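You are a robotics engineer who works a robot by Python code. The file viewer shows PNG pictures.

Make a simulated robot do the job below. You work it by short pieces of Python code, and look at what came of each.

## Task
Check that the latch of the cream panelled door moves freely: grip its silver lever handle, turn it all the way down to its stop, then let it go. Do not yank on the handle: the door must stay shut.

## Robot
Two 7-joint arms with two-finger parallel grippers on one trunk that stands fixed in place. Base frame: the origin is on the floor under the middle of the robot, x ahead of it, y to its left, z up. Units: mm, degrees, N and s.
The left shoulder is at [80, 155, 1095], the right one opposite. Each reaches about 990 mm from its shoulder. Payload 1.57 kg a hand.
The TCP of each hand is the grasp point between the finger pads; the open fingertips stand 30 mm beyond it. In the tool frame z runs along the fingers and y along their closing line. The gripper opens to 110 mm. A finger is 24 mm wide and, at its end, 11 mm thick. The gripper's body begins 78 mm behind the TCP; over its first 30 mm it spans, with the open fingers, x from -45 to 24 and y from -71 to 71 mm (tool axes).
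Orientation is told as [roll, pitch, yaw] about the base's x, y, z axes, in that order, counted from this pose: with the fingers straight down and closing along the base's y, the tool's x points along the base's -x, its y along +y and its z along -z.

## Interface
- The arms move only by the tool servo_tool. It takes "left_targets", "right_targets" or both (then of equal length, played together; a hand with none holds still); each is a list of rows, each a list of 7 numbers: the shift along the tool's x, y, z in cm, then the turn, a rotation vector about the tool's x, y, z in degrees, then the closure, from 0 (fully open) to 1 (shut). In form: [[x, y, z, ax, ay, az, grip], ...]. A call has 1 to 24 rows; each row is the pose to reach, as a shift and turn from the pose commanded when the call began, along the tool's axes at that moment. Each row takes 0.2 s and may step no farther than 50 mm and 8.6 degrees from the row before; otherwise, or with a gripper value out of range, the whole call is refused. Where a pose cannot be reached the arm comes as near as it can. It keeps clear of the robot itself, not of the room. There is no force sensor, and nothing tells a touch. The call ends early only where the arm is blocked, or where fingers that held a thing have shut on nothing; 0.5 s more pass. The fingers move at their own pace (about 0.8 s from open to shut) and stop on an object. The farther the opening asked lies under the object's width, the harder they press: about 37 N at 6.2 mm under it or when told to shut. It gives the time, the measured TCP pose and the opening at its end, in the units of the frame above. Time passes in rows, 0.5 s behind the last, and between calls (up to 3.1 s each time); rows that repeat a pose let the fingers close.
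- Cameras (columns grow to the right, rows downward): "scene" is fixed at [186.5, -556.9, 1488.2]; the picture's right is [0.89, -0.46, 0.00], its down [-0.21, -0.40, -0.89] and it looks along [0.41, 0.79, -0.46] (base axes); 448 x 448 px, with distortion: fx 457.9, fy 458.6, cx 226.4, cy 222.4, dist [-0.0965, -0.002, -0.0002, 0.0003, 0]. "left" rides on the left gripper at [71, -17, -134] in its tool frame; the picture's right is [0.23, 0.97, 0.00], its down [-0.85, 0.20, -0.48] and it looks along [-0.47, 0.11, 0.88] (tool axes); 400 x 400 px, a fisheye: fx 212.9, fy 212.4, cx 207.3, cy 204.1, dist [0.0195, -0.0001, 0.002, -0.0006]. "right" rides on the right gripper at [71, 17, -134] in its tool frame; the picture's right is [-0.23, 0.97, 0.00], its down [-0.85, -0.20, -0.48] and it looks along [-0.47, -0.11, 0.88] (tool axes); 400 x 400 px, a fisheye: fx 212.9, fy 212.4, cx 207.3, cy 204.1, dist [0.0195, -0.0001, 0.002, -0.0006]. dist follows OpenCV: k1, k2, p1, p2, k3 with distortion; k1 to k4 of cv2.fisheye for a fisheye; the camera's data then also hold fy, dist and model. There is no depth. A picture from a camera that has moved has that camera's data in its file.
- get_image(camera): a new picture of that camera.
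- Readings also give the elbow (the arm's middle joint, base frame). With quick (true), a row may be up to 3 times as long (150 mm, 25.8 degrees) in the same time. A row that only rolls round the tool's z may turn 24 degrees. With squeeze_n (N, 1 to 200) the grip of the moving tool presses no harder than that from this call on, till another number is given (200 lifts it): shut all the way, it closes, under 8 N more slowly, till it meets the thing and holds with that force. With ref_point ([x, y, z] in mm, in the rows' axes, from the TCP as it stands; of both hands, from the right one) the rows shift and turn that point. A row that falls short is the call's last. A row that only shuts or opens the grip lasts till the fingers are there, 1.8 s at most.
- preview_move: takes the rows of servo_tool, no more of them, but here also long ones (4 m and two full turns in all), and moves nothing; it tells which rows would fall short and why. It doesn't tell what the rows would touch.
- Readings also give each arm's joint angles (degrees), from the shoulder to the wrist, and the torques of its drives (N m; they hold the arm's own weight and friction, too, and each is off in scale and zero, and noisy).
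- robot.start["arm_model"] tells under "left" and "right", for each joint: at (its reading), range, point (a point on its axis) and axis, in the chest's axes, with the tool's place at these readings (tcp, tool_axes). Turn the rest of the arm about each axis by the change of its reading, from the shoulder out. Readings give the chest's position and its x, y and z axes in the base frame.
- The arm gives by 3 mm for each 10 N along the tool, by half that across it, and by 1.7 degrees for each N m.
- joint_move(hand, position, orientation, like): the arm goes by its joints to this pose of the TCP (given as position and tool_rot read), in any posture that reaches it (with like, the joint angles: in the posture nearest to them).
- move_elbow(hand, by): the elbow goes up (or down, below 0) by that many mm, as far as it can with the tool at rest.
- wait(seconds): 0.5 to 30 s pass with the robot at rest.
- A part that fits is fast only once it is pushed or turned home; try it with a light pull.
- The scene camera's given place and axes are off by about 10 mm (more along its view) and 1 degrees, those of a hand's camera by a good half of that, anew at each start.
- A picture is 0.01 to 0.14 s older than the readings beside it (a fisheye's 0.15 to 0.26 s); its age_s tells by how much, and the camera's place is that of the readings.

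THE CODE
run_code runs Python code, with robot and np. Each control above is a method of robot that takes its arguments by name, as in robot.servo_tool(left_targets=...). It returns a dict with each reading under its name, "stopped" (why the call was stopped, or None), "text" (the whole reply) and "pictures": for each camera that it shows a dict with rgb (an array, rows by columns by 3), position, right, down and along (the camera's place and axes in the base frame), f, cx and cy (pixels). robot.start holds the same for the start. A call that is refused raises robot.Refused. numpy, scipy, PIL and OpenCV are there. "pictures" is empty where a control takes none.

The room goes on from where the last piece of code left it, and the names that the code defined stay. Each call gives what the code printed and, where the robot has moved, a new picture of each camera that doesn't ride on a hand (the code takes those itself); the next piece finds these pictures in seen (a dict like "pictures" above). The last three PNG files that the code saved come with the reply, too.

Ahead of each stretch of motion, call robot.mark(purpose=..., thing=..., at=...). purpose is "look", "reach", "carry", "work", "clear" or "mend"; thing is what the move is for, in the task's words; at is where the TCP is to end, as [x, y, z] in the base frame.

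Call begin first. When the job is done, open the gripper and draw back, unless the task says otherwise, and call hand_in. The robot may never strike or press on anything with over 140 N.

Request:
begin()

```text
The code runs in /workdir/runs/start0.
time: 0.0
left_position: [383.5, 203.8, 1259.6]
left_tool_rot: [0.1, 0.2, 0.0]
left_gripper_width: 110.0
left_joint angles: [-5.5, -12.6, -1.6, 105.9, -9.5, 87.4, 4.4]
left_joint torques: [-0.59, -4.31, 1.62, -8.45, 0.1, -0.11, 0.08]
left_elbow: [32.8, 224.9, 1479.0]
right_position: [540.0, -280.1, 1171.0]
right_tool_rot: [0.1, 0.1, 0.0]
right_gripper_width: 110.0
right_joint angles: [7.8, 11.4, -1.4, 91.6, -9.1, 75.7, -7.0]
right_joint torques: [-3.73, -12.66, -0.56, -6.45, -0.23, -0.04, -0.12]
right_elbow: [190.9, -231.2, 1464.6]
chest position: [82.4, -0.1, 1094.9]
chest axes: [[1.0, 0.0, -0.0023], [0.0, 1.0, 0.0001], [0.0023, -0.0001, 1.0]]
at 0 s; pictures: scene
```

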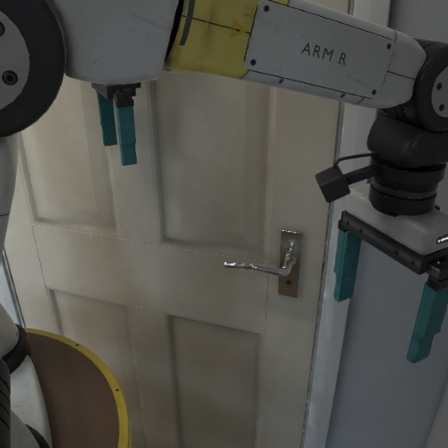

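```python
from PIL import Image
import json
print({k:v for k,v in robot.start.items() if k not in('pictures','text')})
P={}
for c in ['scene','left','right']:
    r=robot.get_image(camera=c)
    p=r['pictures'][c]; P[c]=p
    print(c,{k:v for k,v in p.items() if k!='rgb'})
    im=Image.fromarray(p['rgb']); im.resize((im.width*2,im.height*2),Image.LANCZOS).save(f'{c}0.png')
```

```text
{'stopped': None, 'time': 0.0, 'left_position': [383.5, 203.8, 1259.6], 'left_tool_rot': [0.1, 0.2, 0.0], 'left_gripper_width': 110.0, 'left_joint angles': [-5.5, -12.6, -1.6, 105.9, -9.5, 87.4, 4.4], 'left_joint torques': [-0.59, -4.31, 1.62, -8.45, 0.1, -0.11, 0.08], 'left_elbow': [32.8, 224.9, 1479.0], 'right_position': [540.0, -280.1, 1171.0], 'right_tool_rot': [0.1, 0.1, 0.0], 'right_gripper_width': 110.0, 'right_joint angles': [7.8, 11.4, -1.4, 91.6, -9.1, 75.7, -7.0], 'right_joint torques': [-3.73, -12.66, -0.56, -6.45, -0.23, -0.04, -0.12], 'right_elbow': [190.9, -231.2, 1464.6], 'chest position': [82.4, -0.1, 1094.9], 'chest axes': [[1.0, 0.0, -0.0023], [0.0, 1.0, 0.0001], [0.0023, -0.0001, 1.0]], 'arm_model': {'left': {'at': [-5.47, -12.64, -1.6, 105.87, -9.51, 87.35, 4.39], 'range': [[-129.0, 129.0], [-84.0, 118.0], [-147.0, 147.0], [2.0, 147.0], [-164.0, 164.0], [-115.0, 115.0], [-172.0, 172.0]], 'point': [[-2.2, 131.2, -147.8], [-2.5, 155.1, 0.3], [-28.4, 175.9, 113.2], [-51.3, 223.1, 385.4], [61.7, 220.8, 418.6], [297.2, 202.7, 408.5], [297.5, 202.7, 338.5]], 'axis': [[-0.0023, 0.1594, 0.9872], [0.0957, 0.9827, -0.1585], [0.22, -0.1762, -0.9595], [0.0685, 0.9839, -0.1649], [-0.9961, 0.0765, 0.0426], [0.0766, 0.9971, 0.0001], [-0.0036, 0.0002, 1.0]], 'slides': [False, False, False, False, False, False, False], 'tcp': [298.1, 202.6, 165.5], 'tool_axes': [[-1.0, 0.0, -0.0036], [0.0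, 1.0, -0.0002], [0.0036, -0.0002, -1.0]]}, 'right': {'at': [7.76, 11.41, -1.39, 91.57, -9.05, 75.66, -6.97], 'range': [[-129.0, 129.0], [-84.0, 118.0], [-147.0, 147.0], [2.0, 147.0], [-164.0, 164.0], [-115.0, 115.0], [-172.0, 172.0]], 'point': [[-2.2, -131.0, -147.8], [-2.5, -154.9, 0.3], [20.3, -176.3, 113.7], [110.8, -231.1, 370.0], [226.4, -251.4, 379.7], [454.0, -279.2, 322.0], [454.3, -279.2, 252.0]], 'axis': [[0.0023, 0.1592, -0.9872], [0.1346, 0.9782, 0.158], [0.1938, -0.1824, 0.9639], [0.1581, 0.9755, 0.1528], [0.9626, -0.1177, -0.2441], [0.1215, 0.9926, 0.0003], [0.0037, -0.0002, -1.0]], 'slides': [False, False, False, False, False, False, False], 'tcp': [454.9, -279.3, 79.0], 'tool_axes': [[-1.0, 0.0001, -0.0037], [0.0001, 1.0, -0.0002], [0.0037, -0.0002, -1.0]]}}}
scene {'position': array([ 186.5, -556.9, 1488.2]), 'right': array([ 0.8863, -0.4632,  0.    ]), 'down': array([-0.2115, -0.4047, -0.8897]), 'along': array([ 0.4121,  0.7885, -0.4566]), 'f': 457.9, 'cx': 226.4, 'cy': 222.4, 'fy': 458.6, 'dist': array([-0.0965, -0.002 , -0.0002,  0.0003,  0.    ]), 'model': 'radial', 'age_s': 0.022}
left {'position': array([ 315.1,  184.5, 1393.2]), 'right': array([-0.2275,  0.9738, -0.    ]), 'down': array([0.8564, 0.2   , 0.4759]), 'along': array([ 0.4634,  0.1082, -0.8795]), 'f': 212.9, 'cx': 207.3, 'cy': 204.1, 'fy': 212.4, 'dist': array([ 0.0195, -0.0001,  0.002 , -0.0006]), 'model': 'fisheye', 'age_s': 0.239}
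right {'position': array([ 466.5, -261.4, 1305.6]), 'right': array([ 2.272e-01,  9.738e-01, -4.000e-04]), 'down': array([ 0.8556, -0.1993,  0.4776]), 'along': array([ 0.465 , -0.1089, -0.8786]), 'f': 212.9, 'cx': 207.3, 'cy': 204.1, 'fy': 212.4, 'dist': array([ 0.0195, -0.0001,  0.002 , -0.0006]), 'model': 'fisheye', 'age_s': 0.216}
at 0 s; pictures: scene0.png, left0.png, right0.png
```

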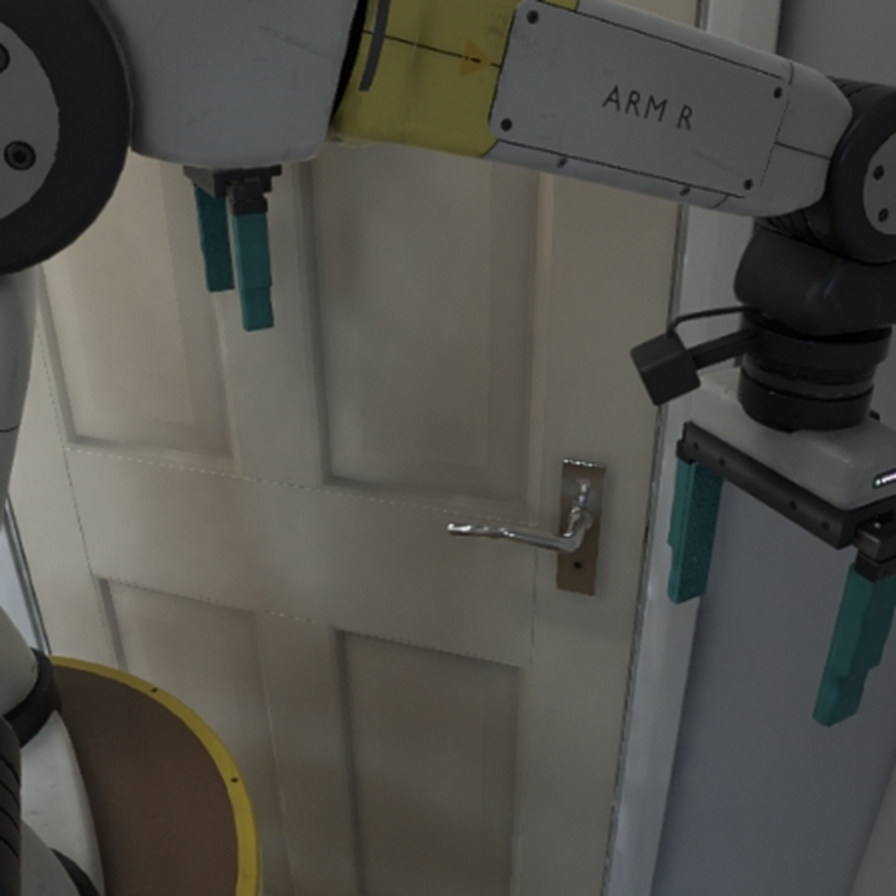

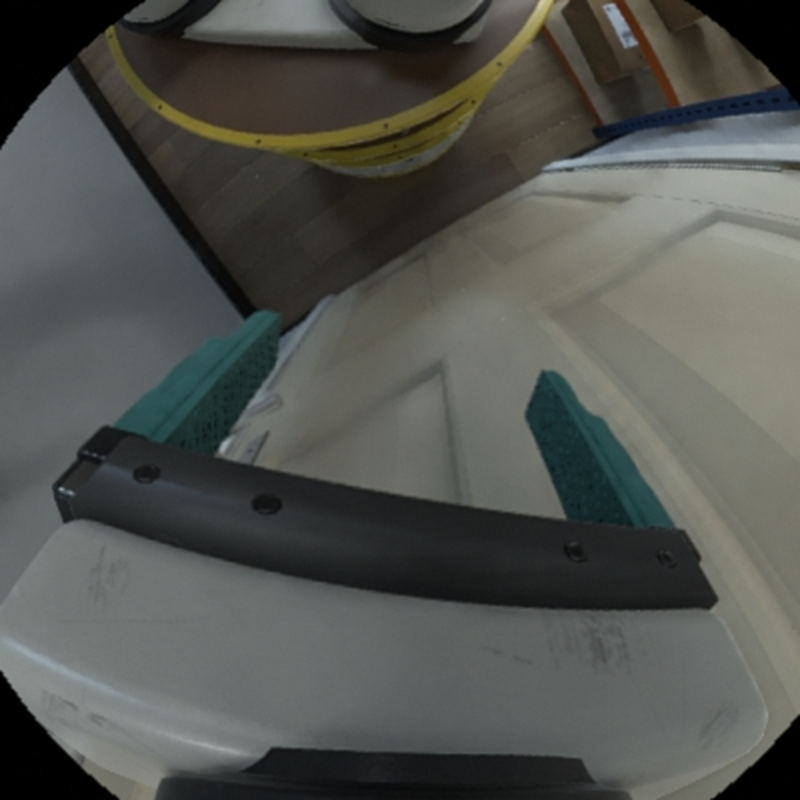

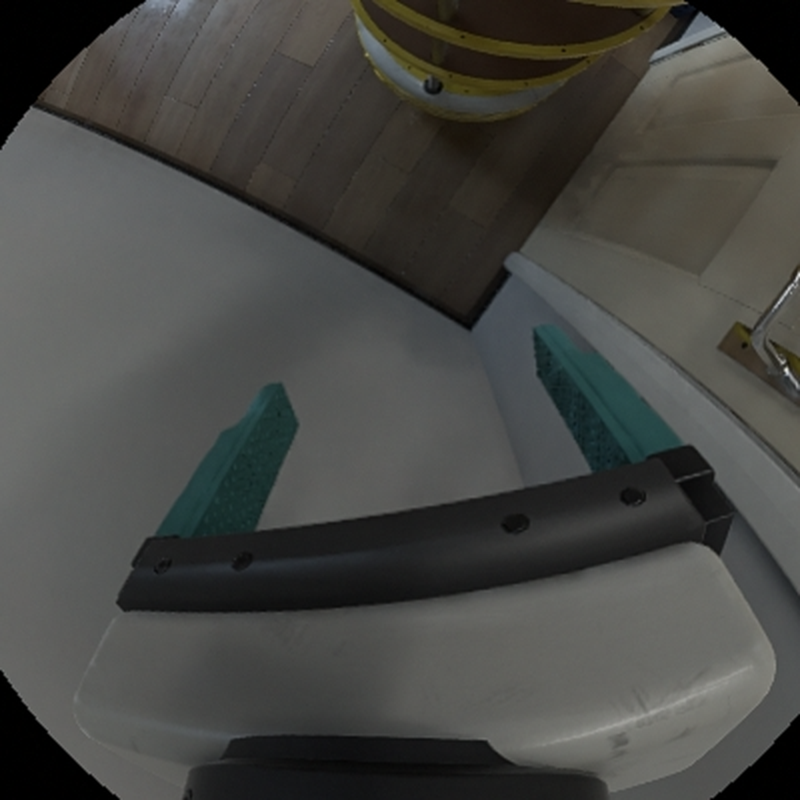

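```python
import cv2
from scipy.spatial.transform import Rotation as Rot
def KD(p):
    return np.array([[p['f'],0,p['cx']],[0,p['fy'],p['cy']],[0,0,1.]]),np.array(p['dist'],float)
def Rc(p): return np.array([p['right'],p['down'],p['along']],float).T
def ray(p,u,v):
    K,D=KD(p); pt=np.array([[[u,v]]],float)
    if p['model']=='fisheye':
        x=(u-p['cx'])/p['f']; y=(v-p['cy'])/p['fy']; td=np.hypot(x,y); t=td
        for _ in range(20):
            t=td/(1+D[0]*t**2+D[1]*t**4+D[2]*t**6+D[3]*t**8)
        d=np.array([np.sin(t)*x/td,np.sin(t)*y/td,np.cos(t)])
    else:
        x,y=cv2.undistortPoints(pt,K,D)[0,0]; d=np.array([x,y,1.])
    d=Rc(p)@d
    return np.array(p['position'],float),d/np.linalg.norm(d)
def proj(p,X):
    K,D=KD(p); c=Rc(p).T@(np.array(X,float)-p['position'])
    if p['model']=='fisheye':
        r=np.hypot(c[0],c[1]); t=np.arctan2(r,c[2]); td=t*(1+D[0]*t**2+D[1]*t**4+D[2]*t**6+D[3]*t**8)
        return np.array([p['cx']+p['f']*td*c[0]/r,p['cy']+p['fy']*td*c[1]/r])
    return cv2.projectPoints(c.reshape(1,1,3),np.zeros(3),np.zeros(3),K,D)[0].ravel()
def tri(rays):
    A=np.zeros((3,3));b=np.zeros(3)
    for o,d in rays:
        M=np.eye(3)-np.outer(d,d);A+=M;b+=M@o
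    X=np.linalg.solve(A,b)
    return X,[float(np.linalg.norm(np.cross(X-o,d))) for o,d in rays]
def onplane(r,p0,n):
    o,d=r; return o+d*((np.array(p0)-o)@n)/(d@n)
def crop(p,box,s,name,gain=1.0,grid=10):
    x0,y0,x1,y1=box
    a=np.clip(p['rgb'][y0:y1,x0:x1].astype(float)*gain,0,255).astype(np.uint8)
    im=cv2.resize(a,None,fx=s,fy=s,interpolation=cv2.INTER_CUBIC)
    for x in range(-(-x0//grid)*grid,x1,grid):
        X=int((x-x0+.5)*s); cv2.line(im,(X,0),(X,8),(255,255,0),1); cv2.putText(im,str(x),(X-12,20),0,.35,(255,255,0),1)
    for y in range(-(-y0//grid)*grid,y1,grid):
        Y=int((y-y0+.5)*s); cv2.line(im,(0,Y),(8,Y),(255,255,0),1); cv2.putText(im,str(y),(10,Y+4),0,.35,(255,255,0),1)
    Image.fromarray(im).save(name); return im
crop(P['scene'],(215,215,315,305),9,'a.png',1.5)
crop(P['right'],(340,115,400,215),9,'b.png',1.8)
crop(P['left'],(90,170,170,250),10,'c.png',1.5)
```

```text
at 0 s; pictures: a.png, b.png, c.png
```

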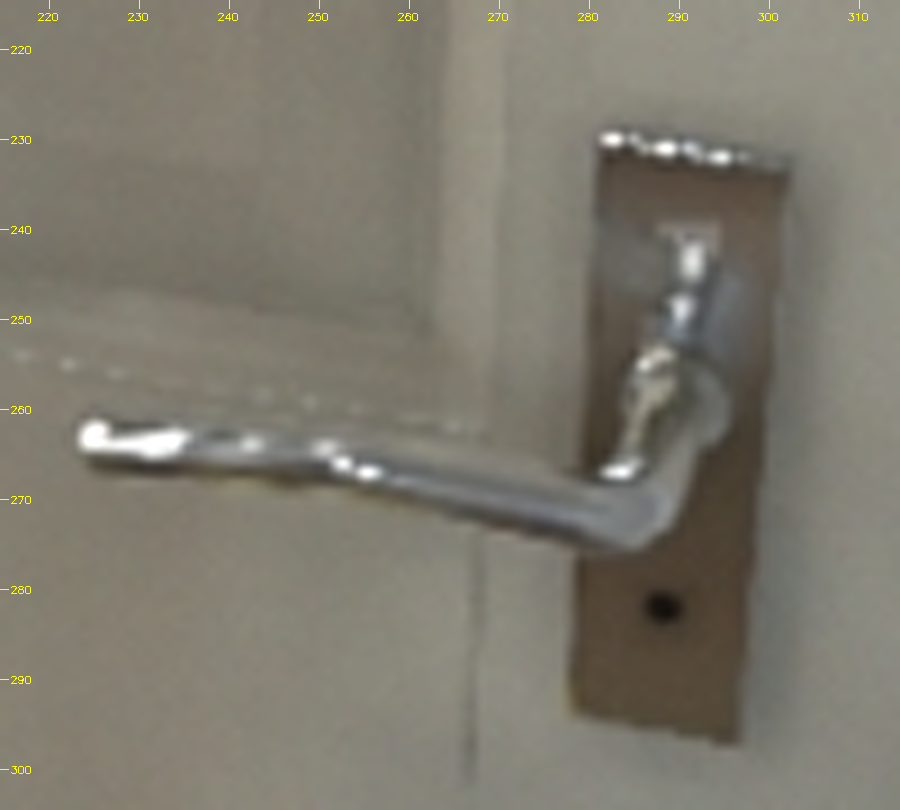

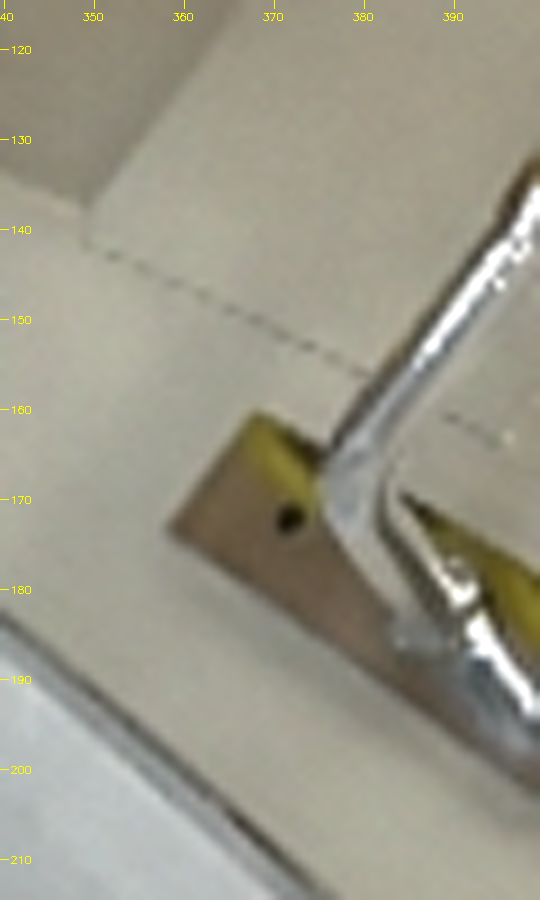

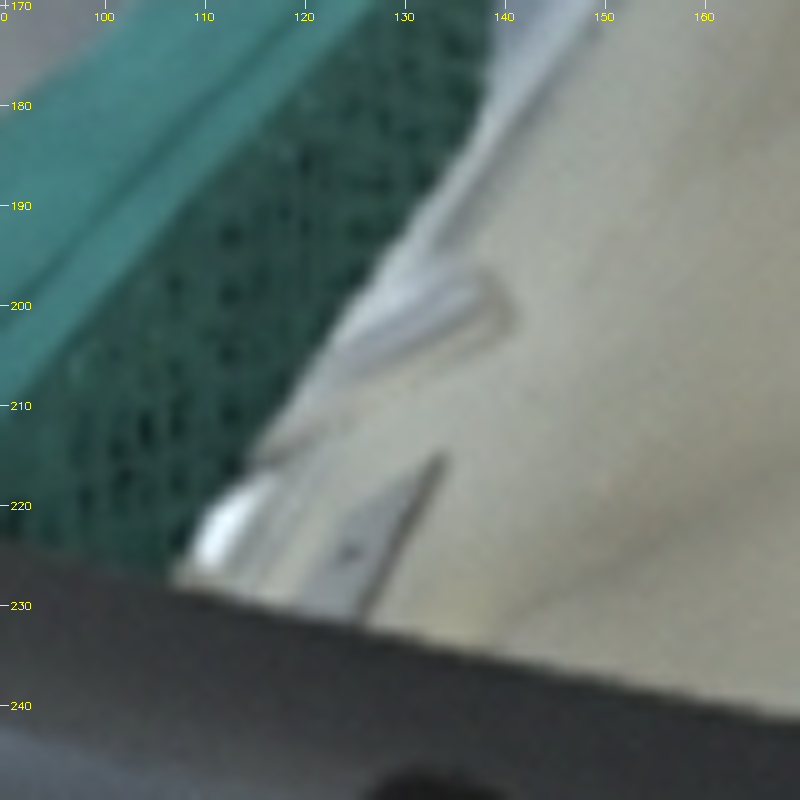

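```python
np.set_printoptions(precision=3,suppress=True)
S,L,R=P['scene'],P['left'],P['right']
pts={'screw':[(S,288.2,282),(R,371.8,172.2),(L,124.5,224.7)],
'screwSR':[(S,288.2,282),(R,371.8,172.2)],
'screwLR':[(L,124.5,224.7),(R,371.8,172.2)],
'BL':[(S,278,293.8),(R,368,160.3),(L,133.3,214.7)],
'BR':[(S,296.8,297.3),(R,358,173.5)],
'elbow':[(S,285,271),(R,378.5,168.5)],
'tip':[(S,224,264),(L,139,199)],
'panelcorner_lowR':[(S,259.5,333.5),(R,349,137.5)],
'panelcorner_lowL':[(S,168,314),(R,388,80.5)],
'panelcorner_upL':[(S,162,242),(L,221.5,180.5)],
}
for k,v in pts.items():
    print(k,tri([ray(*a) for a in v]))
# floor line of door
for p,uv in [(R,(260,125)),(R,(290,82)),(R,(324,34)),(L,(168,147)),(L,(220,114)),(L,(270,87)),(R,(236,163)),(R,(20,52)),(R,(130,103)),(L,(125,157)),(L,(40,32))]:
    print(uv,onplane(ray(p,*uv),[0,0,0],np.array([0,0,1.])))
```

```text
screw (array([645.23 ,  46.373, 969.073]), [5.808416954068239, 6.0677486763722985, 1.05394603859397])
screwSR (array([646.594,  47.806, 968.033]), [5.912626379622644, 5.912626379622772])
screwLR (array([649.836,  44.682, 963.679]), [1.4038504237100142, 1.4038504237102145])
BL (array([631.779,  59.8  , 936.769]), [5.48058888120937, 5.833757030729597, 1.3008740766631237])
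BR (array([658.417,  31.563, 938.256]), [5.431801045195127, 5.431801045194974])
elbow (array([ 613.519,   16.232, 1021.767]), [6.034572958464967, 6.034572958464778])
tip (array([ 524.79 ,   94.535, 1025.562]), [3.294838885540287, 3.294838885540416])
panelcorner_lowR (array([612.714,  91.38 , 816.314]), [5.9214606054529515, 5.92146060545287])
panelcorner_lowL (array([463.108, 263.353, 801.762]), [5.387294514371933, 5.387294514372039])
panelcorner_upL (array([ 455.857,  246.111, 1013.922]), [2.4345859321527814, 2.4345859321526864])
(260, 125) [692.332  16.817   0.   ]
(290, 82) [452.906 252.998   0.   ]
(324, 34) [149.99  554.723   0.   ]
(168, 147) [684.962   0.783   0.   ]
(220, 114) [395.699 286.137   0.   ]
(270, 87) [134.552 550.659   0.   ]
(236, 163) [ 906.295 -175.546    0.   ]
(20, 52) [ -383.059 -1464.793     0.   ]
(130, 103) [ 365.15  -722.691    0.   ]
(125, 157) [ 813.026 -294.17     0.   ]
(40, 32) [  -74.839 -1169.333     0.   ]
at 0 s; pictures: none, as the robot has not moved
```

```python
R0=np.diag([-1.,1,-1])
def rotm(rpy): return Rot.from_euler('xyz',rpy,degrees=True).as_matrix()@R0
def rpy(M): return Rot.from_matrix(M@R0.T).as_euler('xyz',degrees=True)
def rows(p0,M0,poses,grip):
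    out=[]
    for i,(p,M) in enumerate(poses):
        g=grip[i] if hasattr(grip,'__len__') else grip
        out.append([float(x) for x in list(M0.T@(p-p0)/10)+list(Rot.from_matrix(M0.T@M).as_rotvec(degrees=True))+[g]])
    return out
pc=np.array(robot.start['right_position']); Mc=rotm(robot.start['right_tool_rot'])
a=np.radians(45.3); n=np.array([np.cos(a),np.sin(a),0]); u=np.array([-n[1],n[0],0]); ez=np.array([0,0,1.])
Mg=np.array([u,ez,n]).T
print(rpy(Mg))
piv=np.array([613,16,1022.]); G=piv+75*u
def turn(th,G=G,Mg=Mg):
    Q=Rot.from_rotvec(-n*np.radians(th)).as_matrix(); return piv+Q@(G-piv),Q@Mg
for back in (110,80):
    poses=[(G-back*n,Mg),(G,Mg)]+[turn(t) for t in (15,30,45,60,75)]
    r=robot.preview_move(right_targets=rows(pc,Mc,poses,0))
    print(r['text'])
    print(r.keys())
```

```text
[ 90.    0.  -44.7]
right hand would fall short: row 1, 2 (row 1: joint 4 at its end (1 is at the shoulder); short by 66.0 mm and 20.0 degrees; another posture of the arm reaches the last pose)
dict_keys(['stopped', 'text', 'right hand would fall short', 'pictures'])
right hand would fall short: row 1, 2 (row 1: joint 4 at its end (1 is at the shoulder); short by 55.0 mm and 16.0 degrees; another posture of the arm reaches the last pose)
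dict_keys(['stopped', 'text', 'right hand would fall short', 'pictures'])
at 0 s; pictures: scene
```

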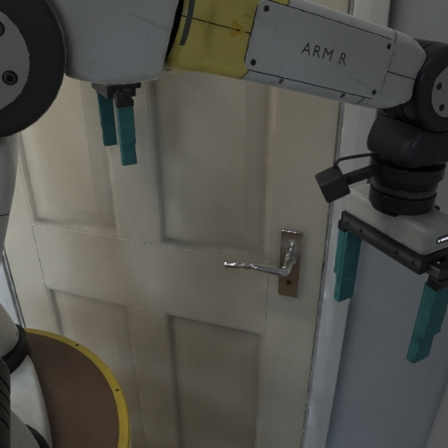

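```python
from scipy.optimize import least_squares
AM=robot.start['arm_model']; CP=np.array(robot.start['chest position']); CA=np.array(robot.start['chest axes']).T
def fk(h,q,full=False):
    m=AM[h]; Rr=np.eye(3); t=np.zeros(3); pts=[];axs=[]
    for i in range(7):
        p=np.array(m['point'][i]); ax=np.array(m['axis'][i]); ax=ax/np.linalg.norm(ax)
        pts.append(CP+CA@(Rr@p+t)); axs.append(CA@Rr@ax)
        Q=Rot.from_rotvec(ax*np.radians(q[i]-m['at'][i])).as_matrix()
        t=Rr@(p-Q@p)+t; Rr=Rr@Q
    X=CP+CA@(Rr@np.array(m['tcp'])+t); M=CA@Rr@np.array(m['tool_axes']).T
    return (X,M,np.array(pts),np.array(axs)) if full else (X,M)
for h in('left','right'):
    X,M,pts,axs=fk(h,AM[h]['at'],True); print(X,M,pts)
    q=list(AM[h]['at']); q[3]=147
    X,M,pts,axs=fk(h,q,True); print('min dist',np.linalg.norm(pts[5]-pts[1]))
    for b in (0,50,80,110):
        print(b,np.linalg.norm(G-(243+b)*n-pts[1]))
```

```text
[ 380.881  202.483 1259.735] [[-1.    -0.     0.001]
 [ 0.     1.    -0.   ]
 [-0.001 -0.    -1.   ]] [[  79.86   131.115  947.118]
 [  79.901  155.    1095.221]
 [  54.26   175.789 1208.183]
 [  31.986  222.961 1480.44 ]
 [ 145.063  220.658 1513.38 ]
 [ 380.54   202.559 1502.737]
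 [ 380.679  202.566 1432.736]]
min dist 287.14164254371525
0 409.66311441401336
50 408.66374293938986
80 410.9931474882973
110 415.4812628403873
[ 537.482 -279.408 1172.826] [[-1.     0.     0.001]
 [ 0.     1.    -0.   ]
 [-0.001 -0.    -1.   ]] [[  79.86  -131.085  947.092]
 [  79.901 -155.    1095.19 ]
 [ 102.962 -176.411 1208.536]
 [ 194.051 -231.237 1464.622]
 [ 309.673 -251.538 1474.054]
 [ 537.141 -279.332 1415.828]
 [ 537.28  -279.325 1345.827]]
min dist 287.2320721083755
0 321.4936268439118
50 283.73500998825006
80 263.0475207412157
110 244.29989857379857
at 0 s; pictures: none, as the robot has not moved
```

```python
from scipy.spatial.transform import Slerp
def Rz(d): return Rot.from_euler('z',d,degrees=True).as_matrix()
def interp(p0,M0,p1,M1,N,ease=True):
    sl=Slerp([0,1],Rot.from_matrix([M0,M1])); out=[]
    for i in range(1,N+1):
        s=i/N
        if ease: s=0.5*s+0.5*(3*s*s-2*s**3)
        out.append((p0+(p1-p0)*s,sl(s).as_matrix()))
    return out
def jac(h,q):
    X,M,pts,axs=fk(h,q,True)
    return np.vstack([np.cross(axs,X-pts).T/1000,axs.T])
def track(h,q,poses):
    q=np.array(q,float); out=[]
    for p,M in poses:
        for _ in range(30):
            X,Mq=fk(h,q); e=np.r_[(p-X)/1000,Rot.from_matrix(M@Mq.T).as_rotvec()]
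            J=jac(h,q); q=q+np.degrees(J.T@np.linalg.solve(J@J.T+1e-4*np.eye(6),e))*0.5
        out.append(q.copy())
    return out
P1=G-125*n-45*u; M1=Rz(18)@Mg
path=interp(pc,Mc,P1,M1,15)+interp(P1,M1,G,Mg,6)+[turn(t) for t in (20,40,65)]
for (p,M),q in zip(path,track('right',AM['right']['at'],path)):
    pts=fk('right',q,True)[2]
    print(p.round(),q.round(),pts[3].round(),round((p-np.array([648,46,0]))@n))
print(robot.preview_move(right_targets=rows(pc,Mc,path,0))['text'])
```

```text
[ 539. -271. 1165.] [ 9. 11. -1. 93. -5. 74. -8.] [ 194. -233. 1464.] -302
[ 537. -259. 1157.] [10. 11. -1. 95. -0. 72. -9.] [ 190. -235. 1465.] -295
[ 534. -245. 1148.] [ 12.  10.  -1.  98.   5.  70. -12.] [ 186. -238. 1466.] -287
[ 532. -230. 1138.] [ 14.  10.  -1. 101.  12.  67. -15.] [ 182. -240. 1466.] -278
[ 529. -212. 1127.] [ 16.  10.  -0. 105.  20.  64. -19.] [ 179. -244. 1466.] -267
[ 526. -194. 1115.] [ 18.  10.  -0. 109.  29.  62. -25.] [ 179. -247. 1465.] -256
[ 523. -175. 1103.] [ 20.  10.   1. 114.  39.  60. -32.] [ 182. -252. 1463.] -245
[ 520. -156. 1090.] [ 23.  12.   1. 119.  48.  59. -40.] [ 189. -259. 1459.] -234
[ 517. -138. 1078.] [ 25.  14.   3. 123.  58.  60. -48.] [ 200. -267. 1453.] -222
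[ 514. -119. 1066.] [ 27.  17.   4. 127.  67.  61. -57.] [ 216. -278. 1444.] -211
[ 512. -102. 1055.] [ 28.  21.   5. 131.  76.  63. -66.] [ 236. -290. 1431.] -201
[ 509.  -86. 1045.] [ 29.  25.   7. 134.  82.  66. -73.] [ 258. -303. 1414.] -192
[ 507.  -73. 1036.] [ 30.  30.   8. 136.  87.  69. -80.] [ 279. -315. 1395.] -183
[ 505.  -61. 1028.] [ 31.  34.  10. 137.  91.  72. -85.] [ 299. -325. 1375.] -176
[ 504.  -52. 1022.] [ 31.  38.  11. 138.  93.  75. -89.] [ 315. -333. 1357.] -171
[ 510.  -37. 1022.] [ 30.  38.  12. 139.  99.  74. -92.] [ 321. -326. 1356.] -156
[ 520.  -16. 1022.] [ 27.  39.  14. 140. 107.  73. -96.] [ 331. -315. 1354.] -134
[ 532.    9. 1022.] [  24.   40.   17.  141.  117.   73. -101.] [ 343. -300. 1351.] -108
[ 543.   33. 1022.] [  20.   42.   19.  142.  127.   74. -105.] [ 356. -282. 1346.] -83
[ 553.   54. 1022.] [  16.   43.   21.  142.  135.   75. -108.] [ 367. -264. 1342.] -61
[ 560.   69. 1022.] [  14.   44.   23.  141.  141.   76. -111.] [ 374. -251. 1339.] -46
[563.  66. 996.] [   9.   48.   16.  140.  139.   80. -129.] [ 392. -233. 1323.] -46
[572.  56. 974.] [   6.   50.   10.  137.  137.   83. -147.] [ 405. -217. 1309.] -46
[590.  38. 954.] [   3.   53.    2.  133.  134.   86. -167.] [ 415. -201. 1297.] -46
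every row is in reach
at 0 s; pictures: scene
```

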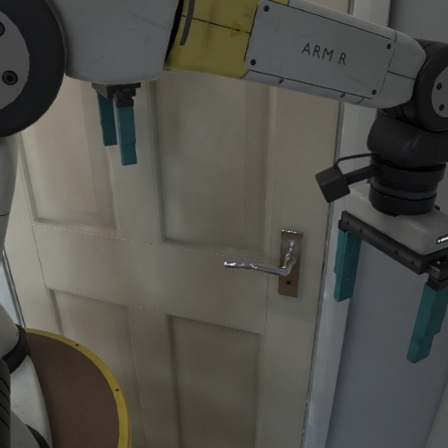

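```python
robot.mark(purpose='reach',thing='silver lever handle',at=[float(x) for x in P1])
path=interp(pc,Mc,P1,M1,17)
r=robot.servo_tool(right_targets=rows(pc,Mc,path,0))
print(r['text']); LOG=[r]
pc,Mc=path[-1]
R1=robot.get_image(camera='right')['pictures']['right']
print({k:v for k,v in R1.items() if k!='rgb'})
crop(R1,(0,0,400,400),2,'a.png',1.3,50)
```

```text
time: 4.5
left_position: [383.7, 203.4, 1259.6]
left_tool_rot: [0.1, 0.2, 0.0]
left_gripper_width: 110.0
left_joint angles: [-5.5, -12.6, -1.6, 105.8, -9.5, 87.4, 4.4]
left_joint torques: [-1.0, -4.16, 1.36, -8.39, 0.15, -0.09, 0.07]
left_elbow: [34.4, 223.9, 1476.6]
right_position: [502.1, -53.0, 1022.3]
right_tool_rot: [89.9, -0.2, -26.6]
right_gripper_width: 110.0
right_joint angles: [31.0, 37.2, 10.2, 138.1, 92.9, 75.3, -89.6]
right_joint torques: [-4.1, -15.28, 1.06, 0.02, -0.23, 1.44, -0.06]
right_elbow: [311.9, -329.2, 1357.1]
right joints allow a turn about the tool's z of: [260.0, -80.0]
chest position: [82.5, -0.3, 1094.9]
chest axes: [[1.0, 0.0, -0.0024], [0.0, 1.0, 0.0002], [0.0024, -0.0002, 1.0]]
{'position': array([ 378.9, -138.3, 1039.9]), 'right': array([ 0.2  , -0.098,  0.975]), 'down': array([ 0.551, -0.811, -0.195]), 'along': array([ 0.81 ,  0.576, -0.109]), 'f': 212.9, 'cx': 207.3, 'cy': 204.1, 'fy': 212.4, 'dist': array([ 0.019, -0.   ,  0.002, -0.001]), 'model': 'fisheye', 'age_s': 0.213}
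at 4 s; pictures: scene, a.png
```

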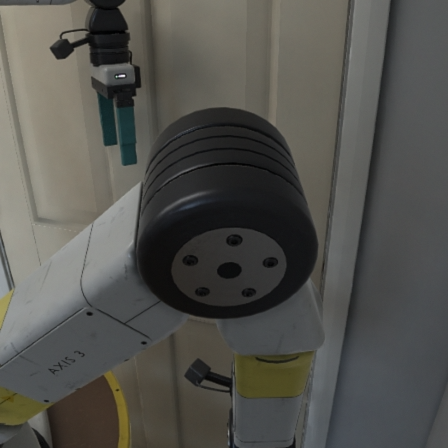

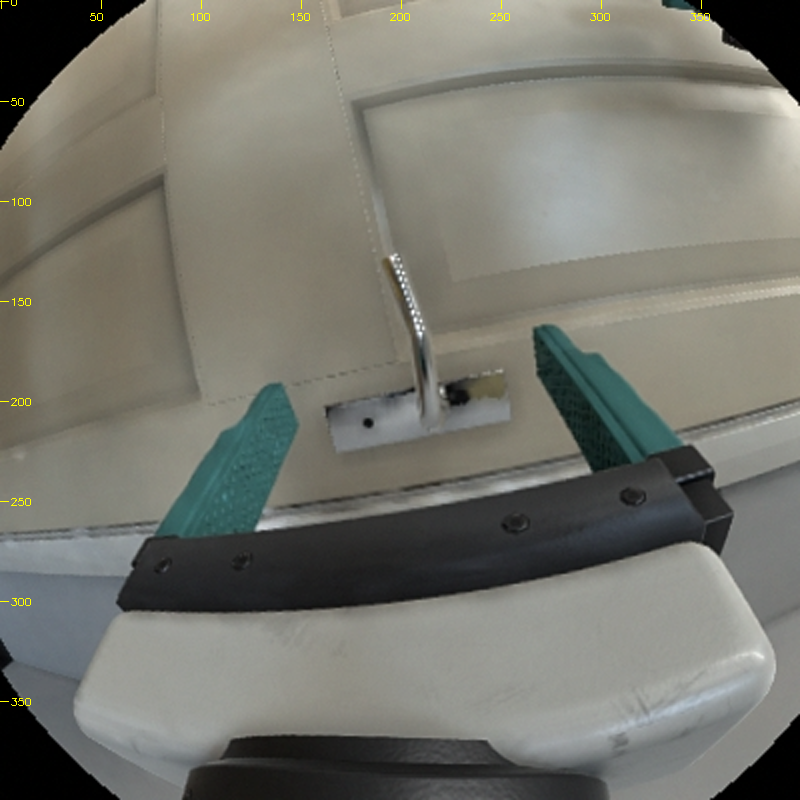

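```python
def avgimg(c,k=4):
    ps=[robot.get_image(camera=c)['pictures'][c] for _ in range(k)]
    p=dict(ps[-1]); p['rgb']=np.mean([q['rgb'].astype(float) for q in ps],0).round().astype(np.uint8); return p
R1=avgimg('right'); L1=avgimg('left'); S1=avgimg('scene')
crop(R1,(150,115,270,235),8,'a.png',1.3,10)
crop(L1,(0,0,400,400),2,'b.png',1.3,50)
for k,X in dict(screw=[647,46,967],BL=[632,60,937],BR=[658,32,938],elbow=[613,16,1022],tip=[525,95,1025]).items(): print(k,proj(R1,X))
```

```text
screw [184.685 212.044]
BL [163.473 203.245]
BR [169.686 226.294]
elbow [218.222 209.65 ]
tip [200.924 120.124]
at 4 s; pictures: a.png, b.png
```

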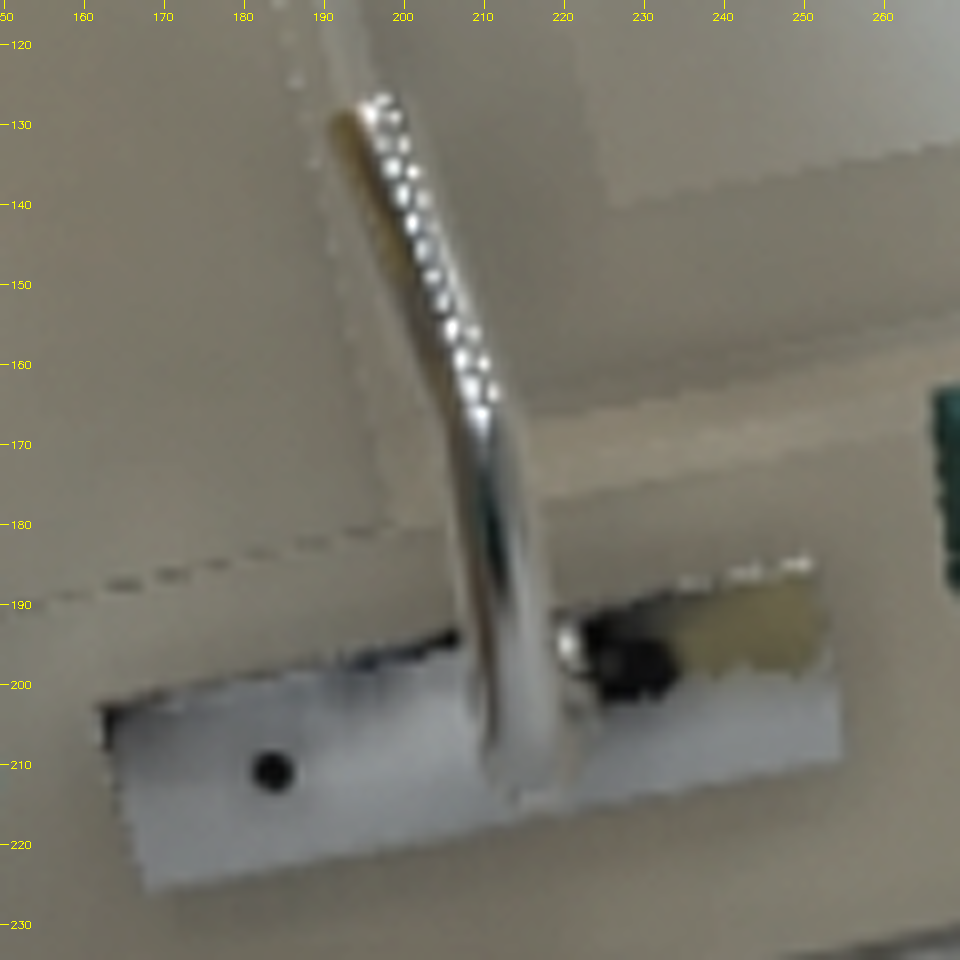

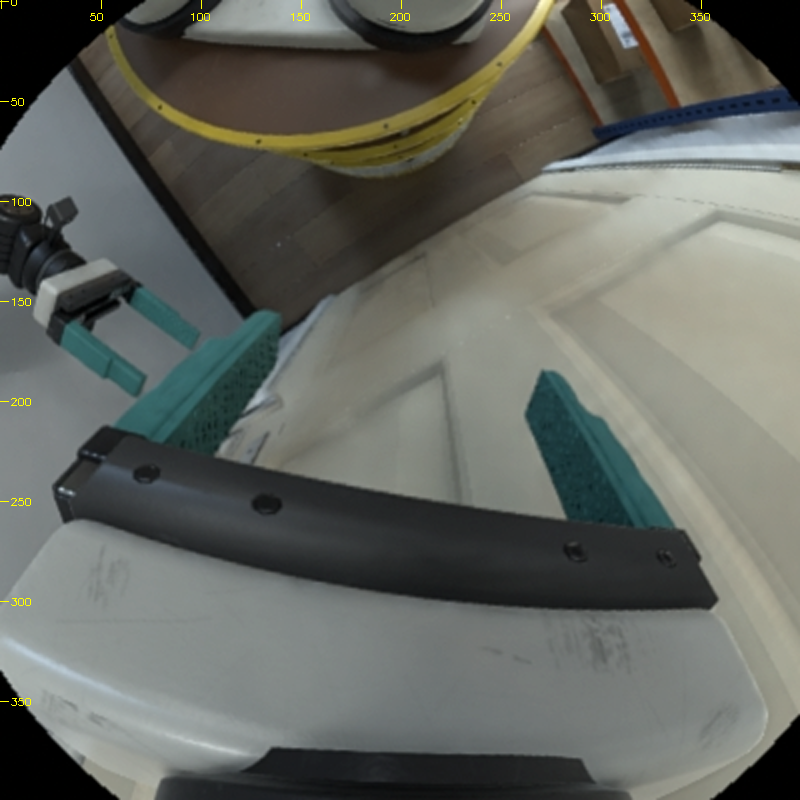

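```python
def crop2(p,box,s,name,grid=20):
    q=dict(p); x0,y0,x1,y1=box
    lab=cv2.cvtColor(p['rgb'],cv2.COLOR_RGB2LAB); lab[...,0]=cv2.createCLAHE(3.0,(6,6)).apply(lab[...,0]); q['rgb']=cv2.cvtColor(lab,cv2.COLOR_LAB2RGB)
    return crop(q,box,s,name,1.0,grid)
crop2(R1,(60,0,260,240),4,'a.png')
crop2(S,(100,200,320,360),5,'b.png')
crop2(R,(240,10,400,220),5,'c.png')
```

```text
at 4 s; pictures: a.png, b.png, c.png
```

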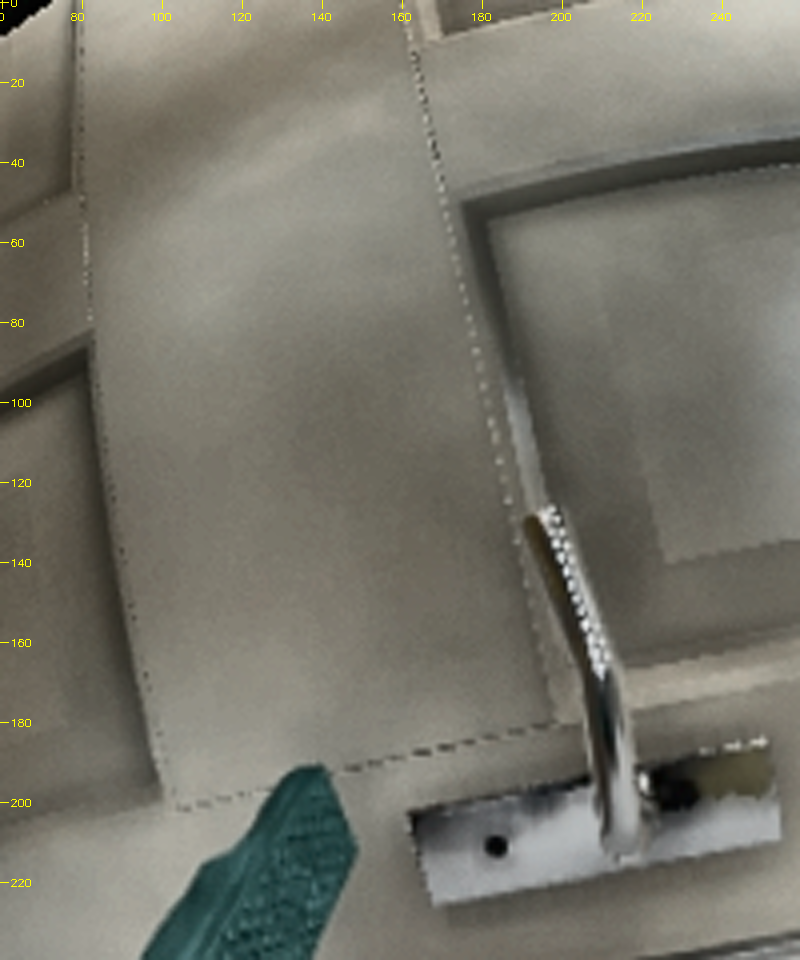

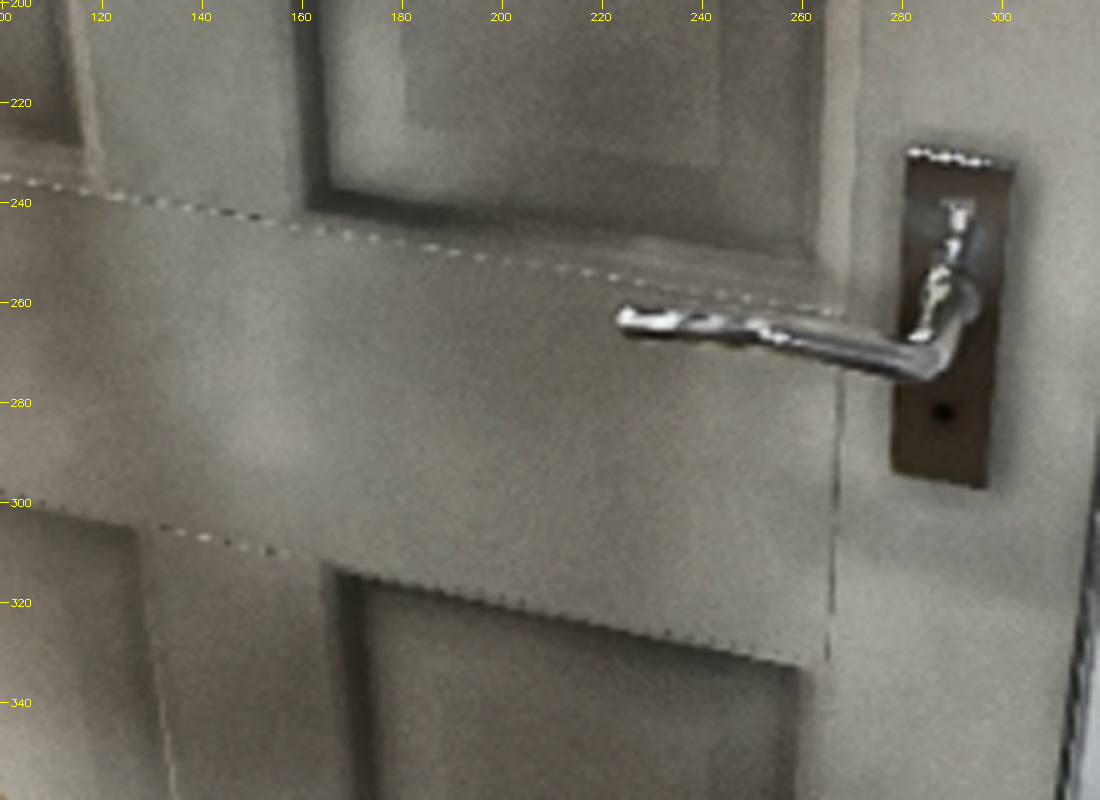

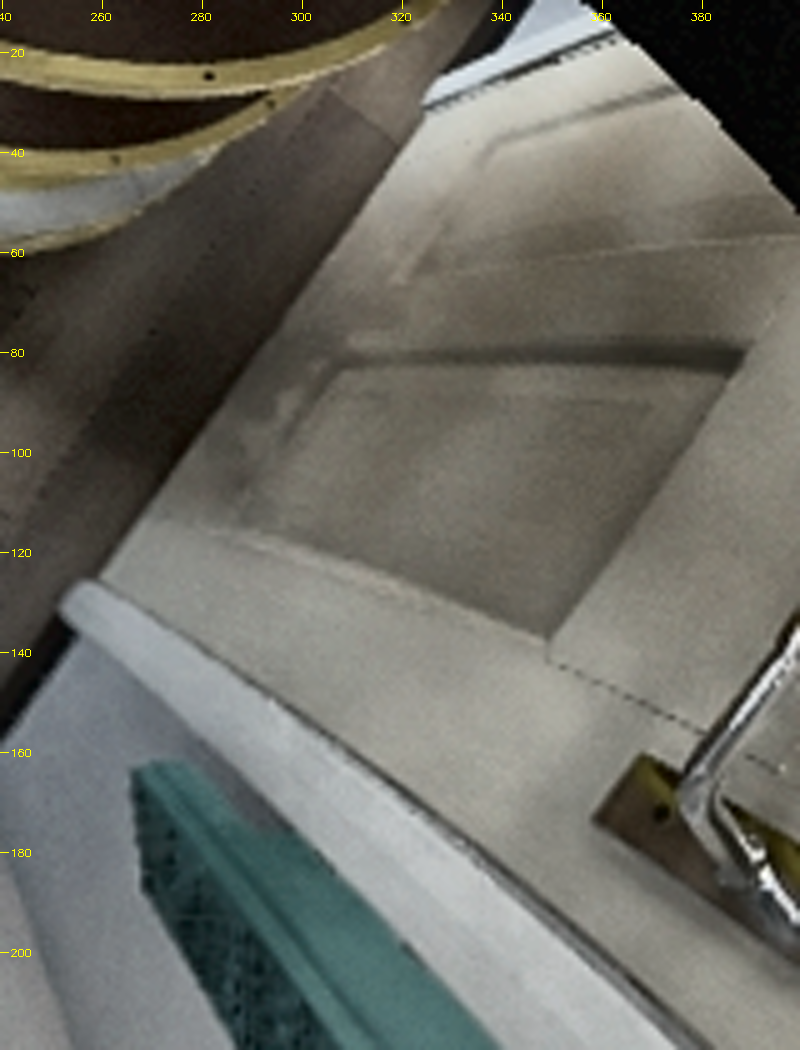

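```python
def adj(p,e):
    q=dict(p); M=Rc(p); U,_,Vt=np.linalg.svd(M); M=U@Vt
    q['position']=np.array(p['position'])+M@e[:3]; M2=M@Rot.from_rotvec(np.radians(e[3:6])).as_matrix()
    q['right'],q['down'],q['along']=M2.T; return q
views={'S':(S,0),'L':(L,1),'R':(R,2),'R1':(R1,2)}
O=np.array([647,46,0.])
# door coords: (a along u, d along n, z)
par0=dict(yaw=45.3,dp=0,dd=6,a0=0,w=20,zb=937,zt=1095,zs=967,ast=55,zl=815,zu=1005,alc=280,auc=270,zuc=1012,
  ea=0,ed=-45,ez=1018,ta=115,td=-45,tz=1018,ka=60,kd=-45,kz=1022,zf=8,dn=-3)
obs=[('screw','S',288.2,282,.4),('screw','R',371.8,172.2,.4),('screw','L',124.5,224.7,.5),('screw','R1',183.6,210.9,.4),
('BL','S',278,293.8,.6),('BL','R',368,160.3,.6),('BL','L',133.3,214.7,.8),('BL','R1',162.3,203.3,.7),
('BR','S',296.8,297.3,.6),('BR','R',358,173.5,.6),('BR','R1',167.8,226,.6),
('TL','S',281,230.3,.7),('TL','R1',251.5,185,.7),('TR','S',302.4,233.3,.7),('TR','R1',254.7,209.3,.6),
('e','S',285,271,1.5),('e','R',378.5,168.5,1.5),('e','R1',215.3,208,1.5),
('t','S',223.5,264,1),('t','R1',195,127.5,1),('t','L',139.5,199,1.5),
('k','S',251,266,2),('k','R1',209.5,166,2),('k','R',398,139,2),
('sl','S',265,333,1),('sl','R',348.5,141,1),('sl','R1',102,202,1),
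('su','S',269,262.7,1),('su','R1',198.5,180,1),
('lc','S',165,312,1.5),('lc','R',390,77.5,1.5),('lc','R1',82.5,83,1.5),
('uc','S',160.5,241.5,1.5),('uc','R1',175.5,50.5,1.5),('uc','L',221.5,180.5,1.5)]
lines=[('zu','S',101,235),('zu','S',150,243.3),('zu','S',222,254.8),('zu','R1',163,13),('zu','R1',174.3,64),('zu','R1',186.5,124.5),
('zl','S',140.5,307),('zl','R1',81,62),('zl','R1',93,153.5),('zf','R',260,125),('zf','R',324.5,32.5),('zf','L',168,147),('zf','L',270,87)]
keys=list(par0)
def model(x):
    p=dict(zip(keys,x[18:])); a=np.radians(p['yaw']); n=np.array([np.cos(a),np.sin(a),0]); u=np.array([-n[1],n[0],0])
    W=lambda A,D,Z:O+A*u+D*n+Z*ez
    pt=dict(screw=W(p['a0'],p['dp'],p['zs']),BL=W(p['a0']+p['w'],p['dp'],p['zb']),BR=W(p['a0']-p['w'],p['dp'],p['zb']),TL=W(p['a0']+p['w'],p['dp'],p['zt']),TR=W(p['a0']-p['w'],p['dp'],p['zt']),
      e=W(p['ea'],p['ed'],p['ez']),t=W(p['ta'],p['td'],p['tz']),k=W(p['ka'],p['kd'],p['kz']),sl=W(p['ast'],p['dd'],p['zl']),su=W(p['ast'],p['dd'],p['zu']),lc=W(p['alc'],p['dd'],p['zl']),uc=W(p['auc'],p['dd']+3,p['zuc']))
    return p,W,pt,n,u
def res(x):
    p,W,pt,n,u=model(x); V={k:adj(v,x[6*i:6*i+6]) for k,(v,i) in views.items()}
    r=list(x[:6]/[6,6,10,.6,.6,.6])+list(x[6:12]/[3.3,3.3,5,.35,.35,.35])+list(x[12:18]/[3.3,3.3,5,.35,.35,.35])+[(p['zf']-8)/5,p['dn']]
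    for k,v,a,b,s in obs: r+=list((proj(V[v],pt[k])-[a,b])/s)
    for k,v,a,b in lines:
        o,d=ray(V[v],a,b); m=np.cross(W(0,p['dd'],p[k])-o,u); r.append(m@d/np.linalg.norm(m)*V[v]['f']/(1.0 if k=='zf' else .6))
    return np.array(r)
x0=np.r_[np.zeros(18),[par0[k] for k in keys]]
sol=least_squares(res,x0); sd=np.sqrt(np.diag(np.linalg.inv(sol.jac.T@sol.jac)))
print(sol.cost,len(sol.fun)); print(sol.x[:18].reshape(3,6)); print(sd[:18].reshape(3,6))
for k,v,s in zip(keys,sol.x[18:],sd[18:]): print(k,round(v,1),round(s,1))
print(sol.fun.round(1))
crop(R1,(70,150,350,290),3,'a.png',1.5,20)
```

```text
10.457248690768516 103
[[ 5.26   1.387  7.988 -0.086  0.159  0.121]
 [ 1.182  0.276  0.661 -0.392  0.239  0.069]
 [ 2.359 -0.482 -4.735 -0.039  0.046 -0.069]]
[[4.723 4.647 6.704 0.304 0.311 0.226]
 [2.637 2.557 4.235 0.233 0.266 0.28 ]
 [2.598 2.432 2.302 0.276 0.217 0.154]]
yaw 45.0 0.4
dp 4.2 3.0
dd 10.1 3.3
a0 0.9 2.9
w 19.5 0.4
zb 934.7 3.3
zt 1079.3 2.2
zs 966.9 3.0
ast 43.8 3.0
zl 822.9 4.0
zu 1001.1 2.7
alc 278.9 4.0
auc 275.0 3.3
zuc 1008.5 3.3
ea 3.2 3.1
ed -40.1 4.5
ez 1020.5 3.3
ta 116.7 2.9
td -44.8 3.6
tz 1017.7 2.8
ka 63.2 3.4
kd -52.5 5.5
kz 1026.8 3.6
zf 7.2 4.9
dn -0.0 1.0
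[ 0.9  0.2  0.8 -0.1  0.3  0.2  0.4  0.1  0.1 -1.1  0.7  0.2  0.7 -0.1
 -0.9 -0.1  0.1 -0.2 -0.2 -0.   0.   0.2  0.1 -0.2 -0.   0.3  0.1  0.2
 -0.6 -0.1  0.  -0.2  0.1  0.2 -0.4 -0.2  0.  -0.4 -0.1 -0.  -0.  -0.2
  1.   0.2 -0.8  0.2  0.1  0.1  0.9 -0.1 -0.4 -0.   0.6 -0.  -0.2  0.6
  1.1 -0.2 -0.1 -0.5  0.2 -0.8  0.1  0.2  0.2 -0.7 -0.7  0.5 -0.3 -0.5
 -0.3  0.5  1.4  0.1 -0.7 -0.3  0.5  0.1 -0.3  0.1  0.   0.8 -0.  -0.1
  0.3 -0.2  0.  -0.2 -0.1 -0.5  0.3 -0.1  0.3 -0.   0.7 -0.6  0.2  0.
  0.9  0.3 -0.8 -0.5 -0.7]
at 4 s; pictures: a.png
```

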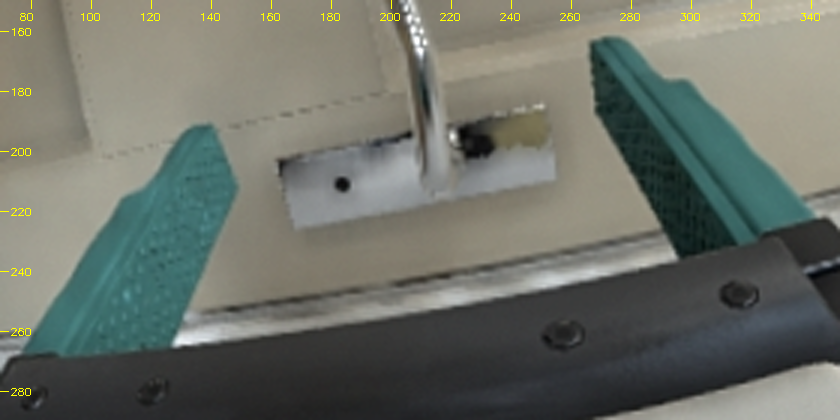

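```python
pm=np.array(LOG[-1]['right_position']); Mm=rotm(LOG[-1]['right_tool_rot'])
tips=[([12,-55,30],(140.5,191.3)),([-12,-55,30],(149,211.5)),([12,55,30],(266.3,163.5)),([-12,55,30],(268,186))]
for t,uv in tips: print(uv,proj(R1,pm+Mm@t),proj(adj(R1,sol.x[12:18]),pm+Mm@t))
def res2(x):
    V=adj(R1,x[12:18]); return np.r_[res(x),np.concatenate([(proj(V,pm+Mm@t)-uv)/1.2 for t,uv in tips])]
sol2=least_squares(res2,sol.x); sd=np.sqrt(np.diag(np.linalg.inv(sol2.jac.T@sol2.jac)))
print(sol2.cost,sol2.x[:18].reshape(3,6)); print({k:(round(float(v),1),round(float(s),1)) for k,v,s in zip(keys,sol2.x[18:],sd[18:])})
par,W,pt,n,u=model(sol2.x); ER=sol2.x[12:18]
def rect(p,d,name,ar=(140,-40),zr=(1090,910),s=5,gain=1.4):
    V=adj(p,ER); A=np.arange(ar[0],ar[1],-1/s); Z=np.arange(zr[0],zr[1],-1/s)
    X=O+A[None,:,None]*u+d*n+Z[:,None,None]*ez; c=(X-V['position'])@Rc(V); D=V['dist']
    rr=np.hypot(c[...,0],c[...,1]); t=np.arctan2(rr,c[...,2]); td=t*(1+D[0]*t**2+D[1]*t**4+D[2]*t**6+D[3]*t**8)
    im=cv2.remap(np.clip(p['rgb']*gain,0,255).astype(np.uint8),(V['cx']+V['f']*td*c[...,0]/rr).astype('f4'),(V['cy']+V['fy']*td*c[...,1]/rr).astype('f4'),cv2.INTER_CUBIC)
    for a_ in range(ar[1],ar[0],10):
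        x=int((ar[0]-a_)*s); cv2.putText(im,str(a_),(x-10,14),0,.35,(255,255,0),1)
        for z_ in range(zr[1],zr[0],10): cv2.circle(im,(x,int((zr[0]-z_)*s)),1,(255,0,0),-1)
    for z_ in range(zr[1],zr[0],10): cv2.putText(im,str(z_),(2,int((zr[0]-z_)*s)+4),0,.35,(255,255,0),1)
    Image.fromarray(im).save(name); return im
rect(R1,-44,'a.png',zr=(1060,980)); rect(R1,par['dp'],'b.png',ar=(50,-40))
```

```text
(140.5, 191.3) [141.071 190.701] [140.029 191.371]
(149, 211.5) [150.42  213.946] [149.164 213.995]
(266.3, 163.5) [269.207 162.92 ] [264.803 164.387]
(268, 186) [272.101 189.117] [267.818 189.929]
14.322227202621344 [[ 5.991  1.364  6.722 -0.099  0.223  0.127]
 [ 1.254  0.964  0.866 -0.444  0.246  0.053]
 [ 1.959  0.87  -3.897 -0.076  0.023 -0.049]]
{'yaw': (45.0, 0.4), 'dp': (5.8, 1.9), 'dd': (11.5, 2.5), 'a0': (-0.9, 1.1), 'w': (19.6, 0.4), 'zb': (933.4, 1.4), 'zt': (1078.5, 0.9), 'zs': (965.7, 1.2), 'ast': (42.2, 1.3), 'zl': (821.4, 2.1), 'zu': (1000.1, 1.1), 'alc': (277.9, 3.1), 'auc': (274.2, 2.5), 'zuc': (1007.5, 2.3), 'ea': (1.5, 1.7), 'ed': (-38.7, 4.0), 'ez': (1019.5, 2.2), 'ta': (115.4, 1.5), 'td': (-43.5, 3.0), 'tz': (1016.7, 1.4), 'ka': (61.7, 2.2), 'kd': (-51.1, 5.1), 'kz': (1025.9, 2.6), 'zf': (7.0, 4.9), 'dn': (0.0, 1.0)}
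at 4 s; pictures: a.png, b.png
```

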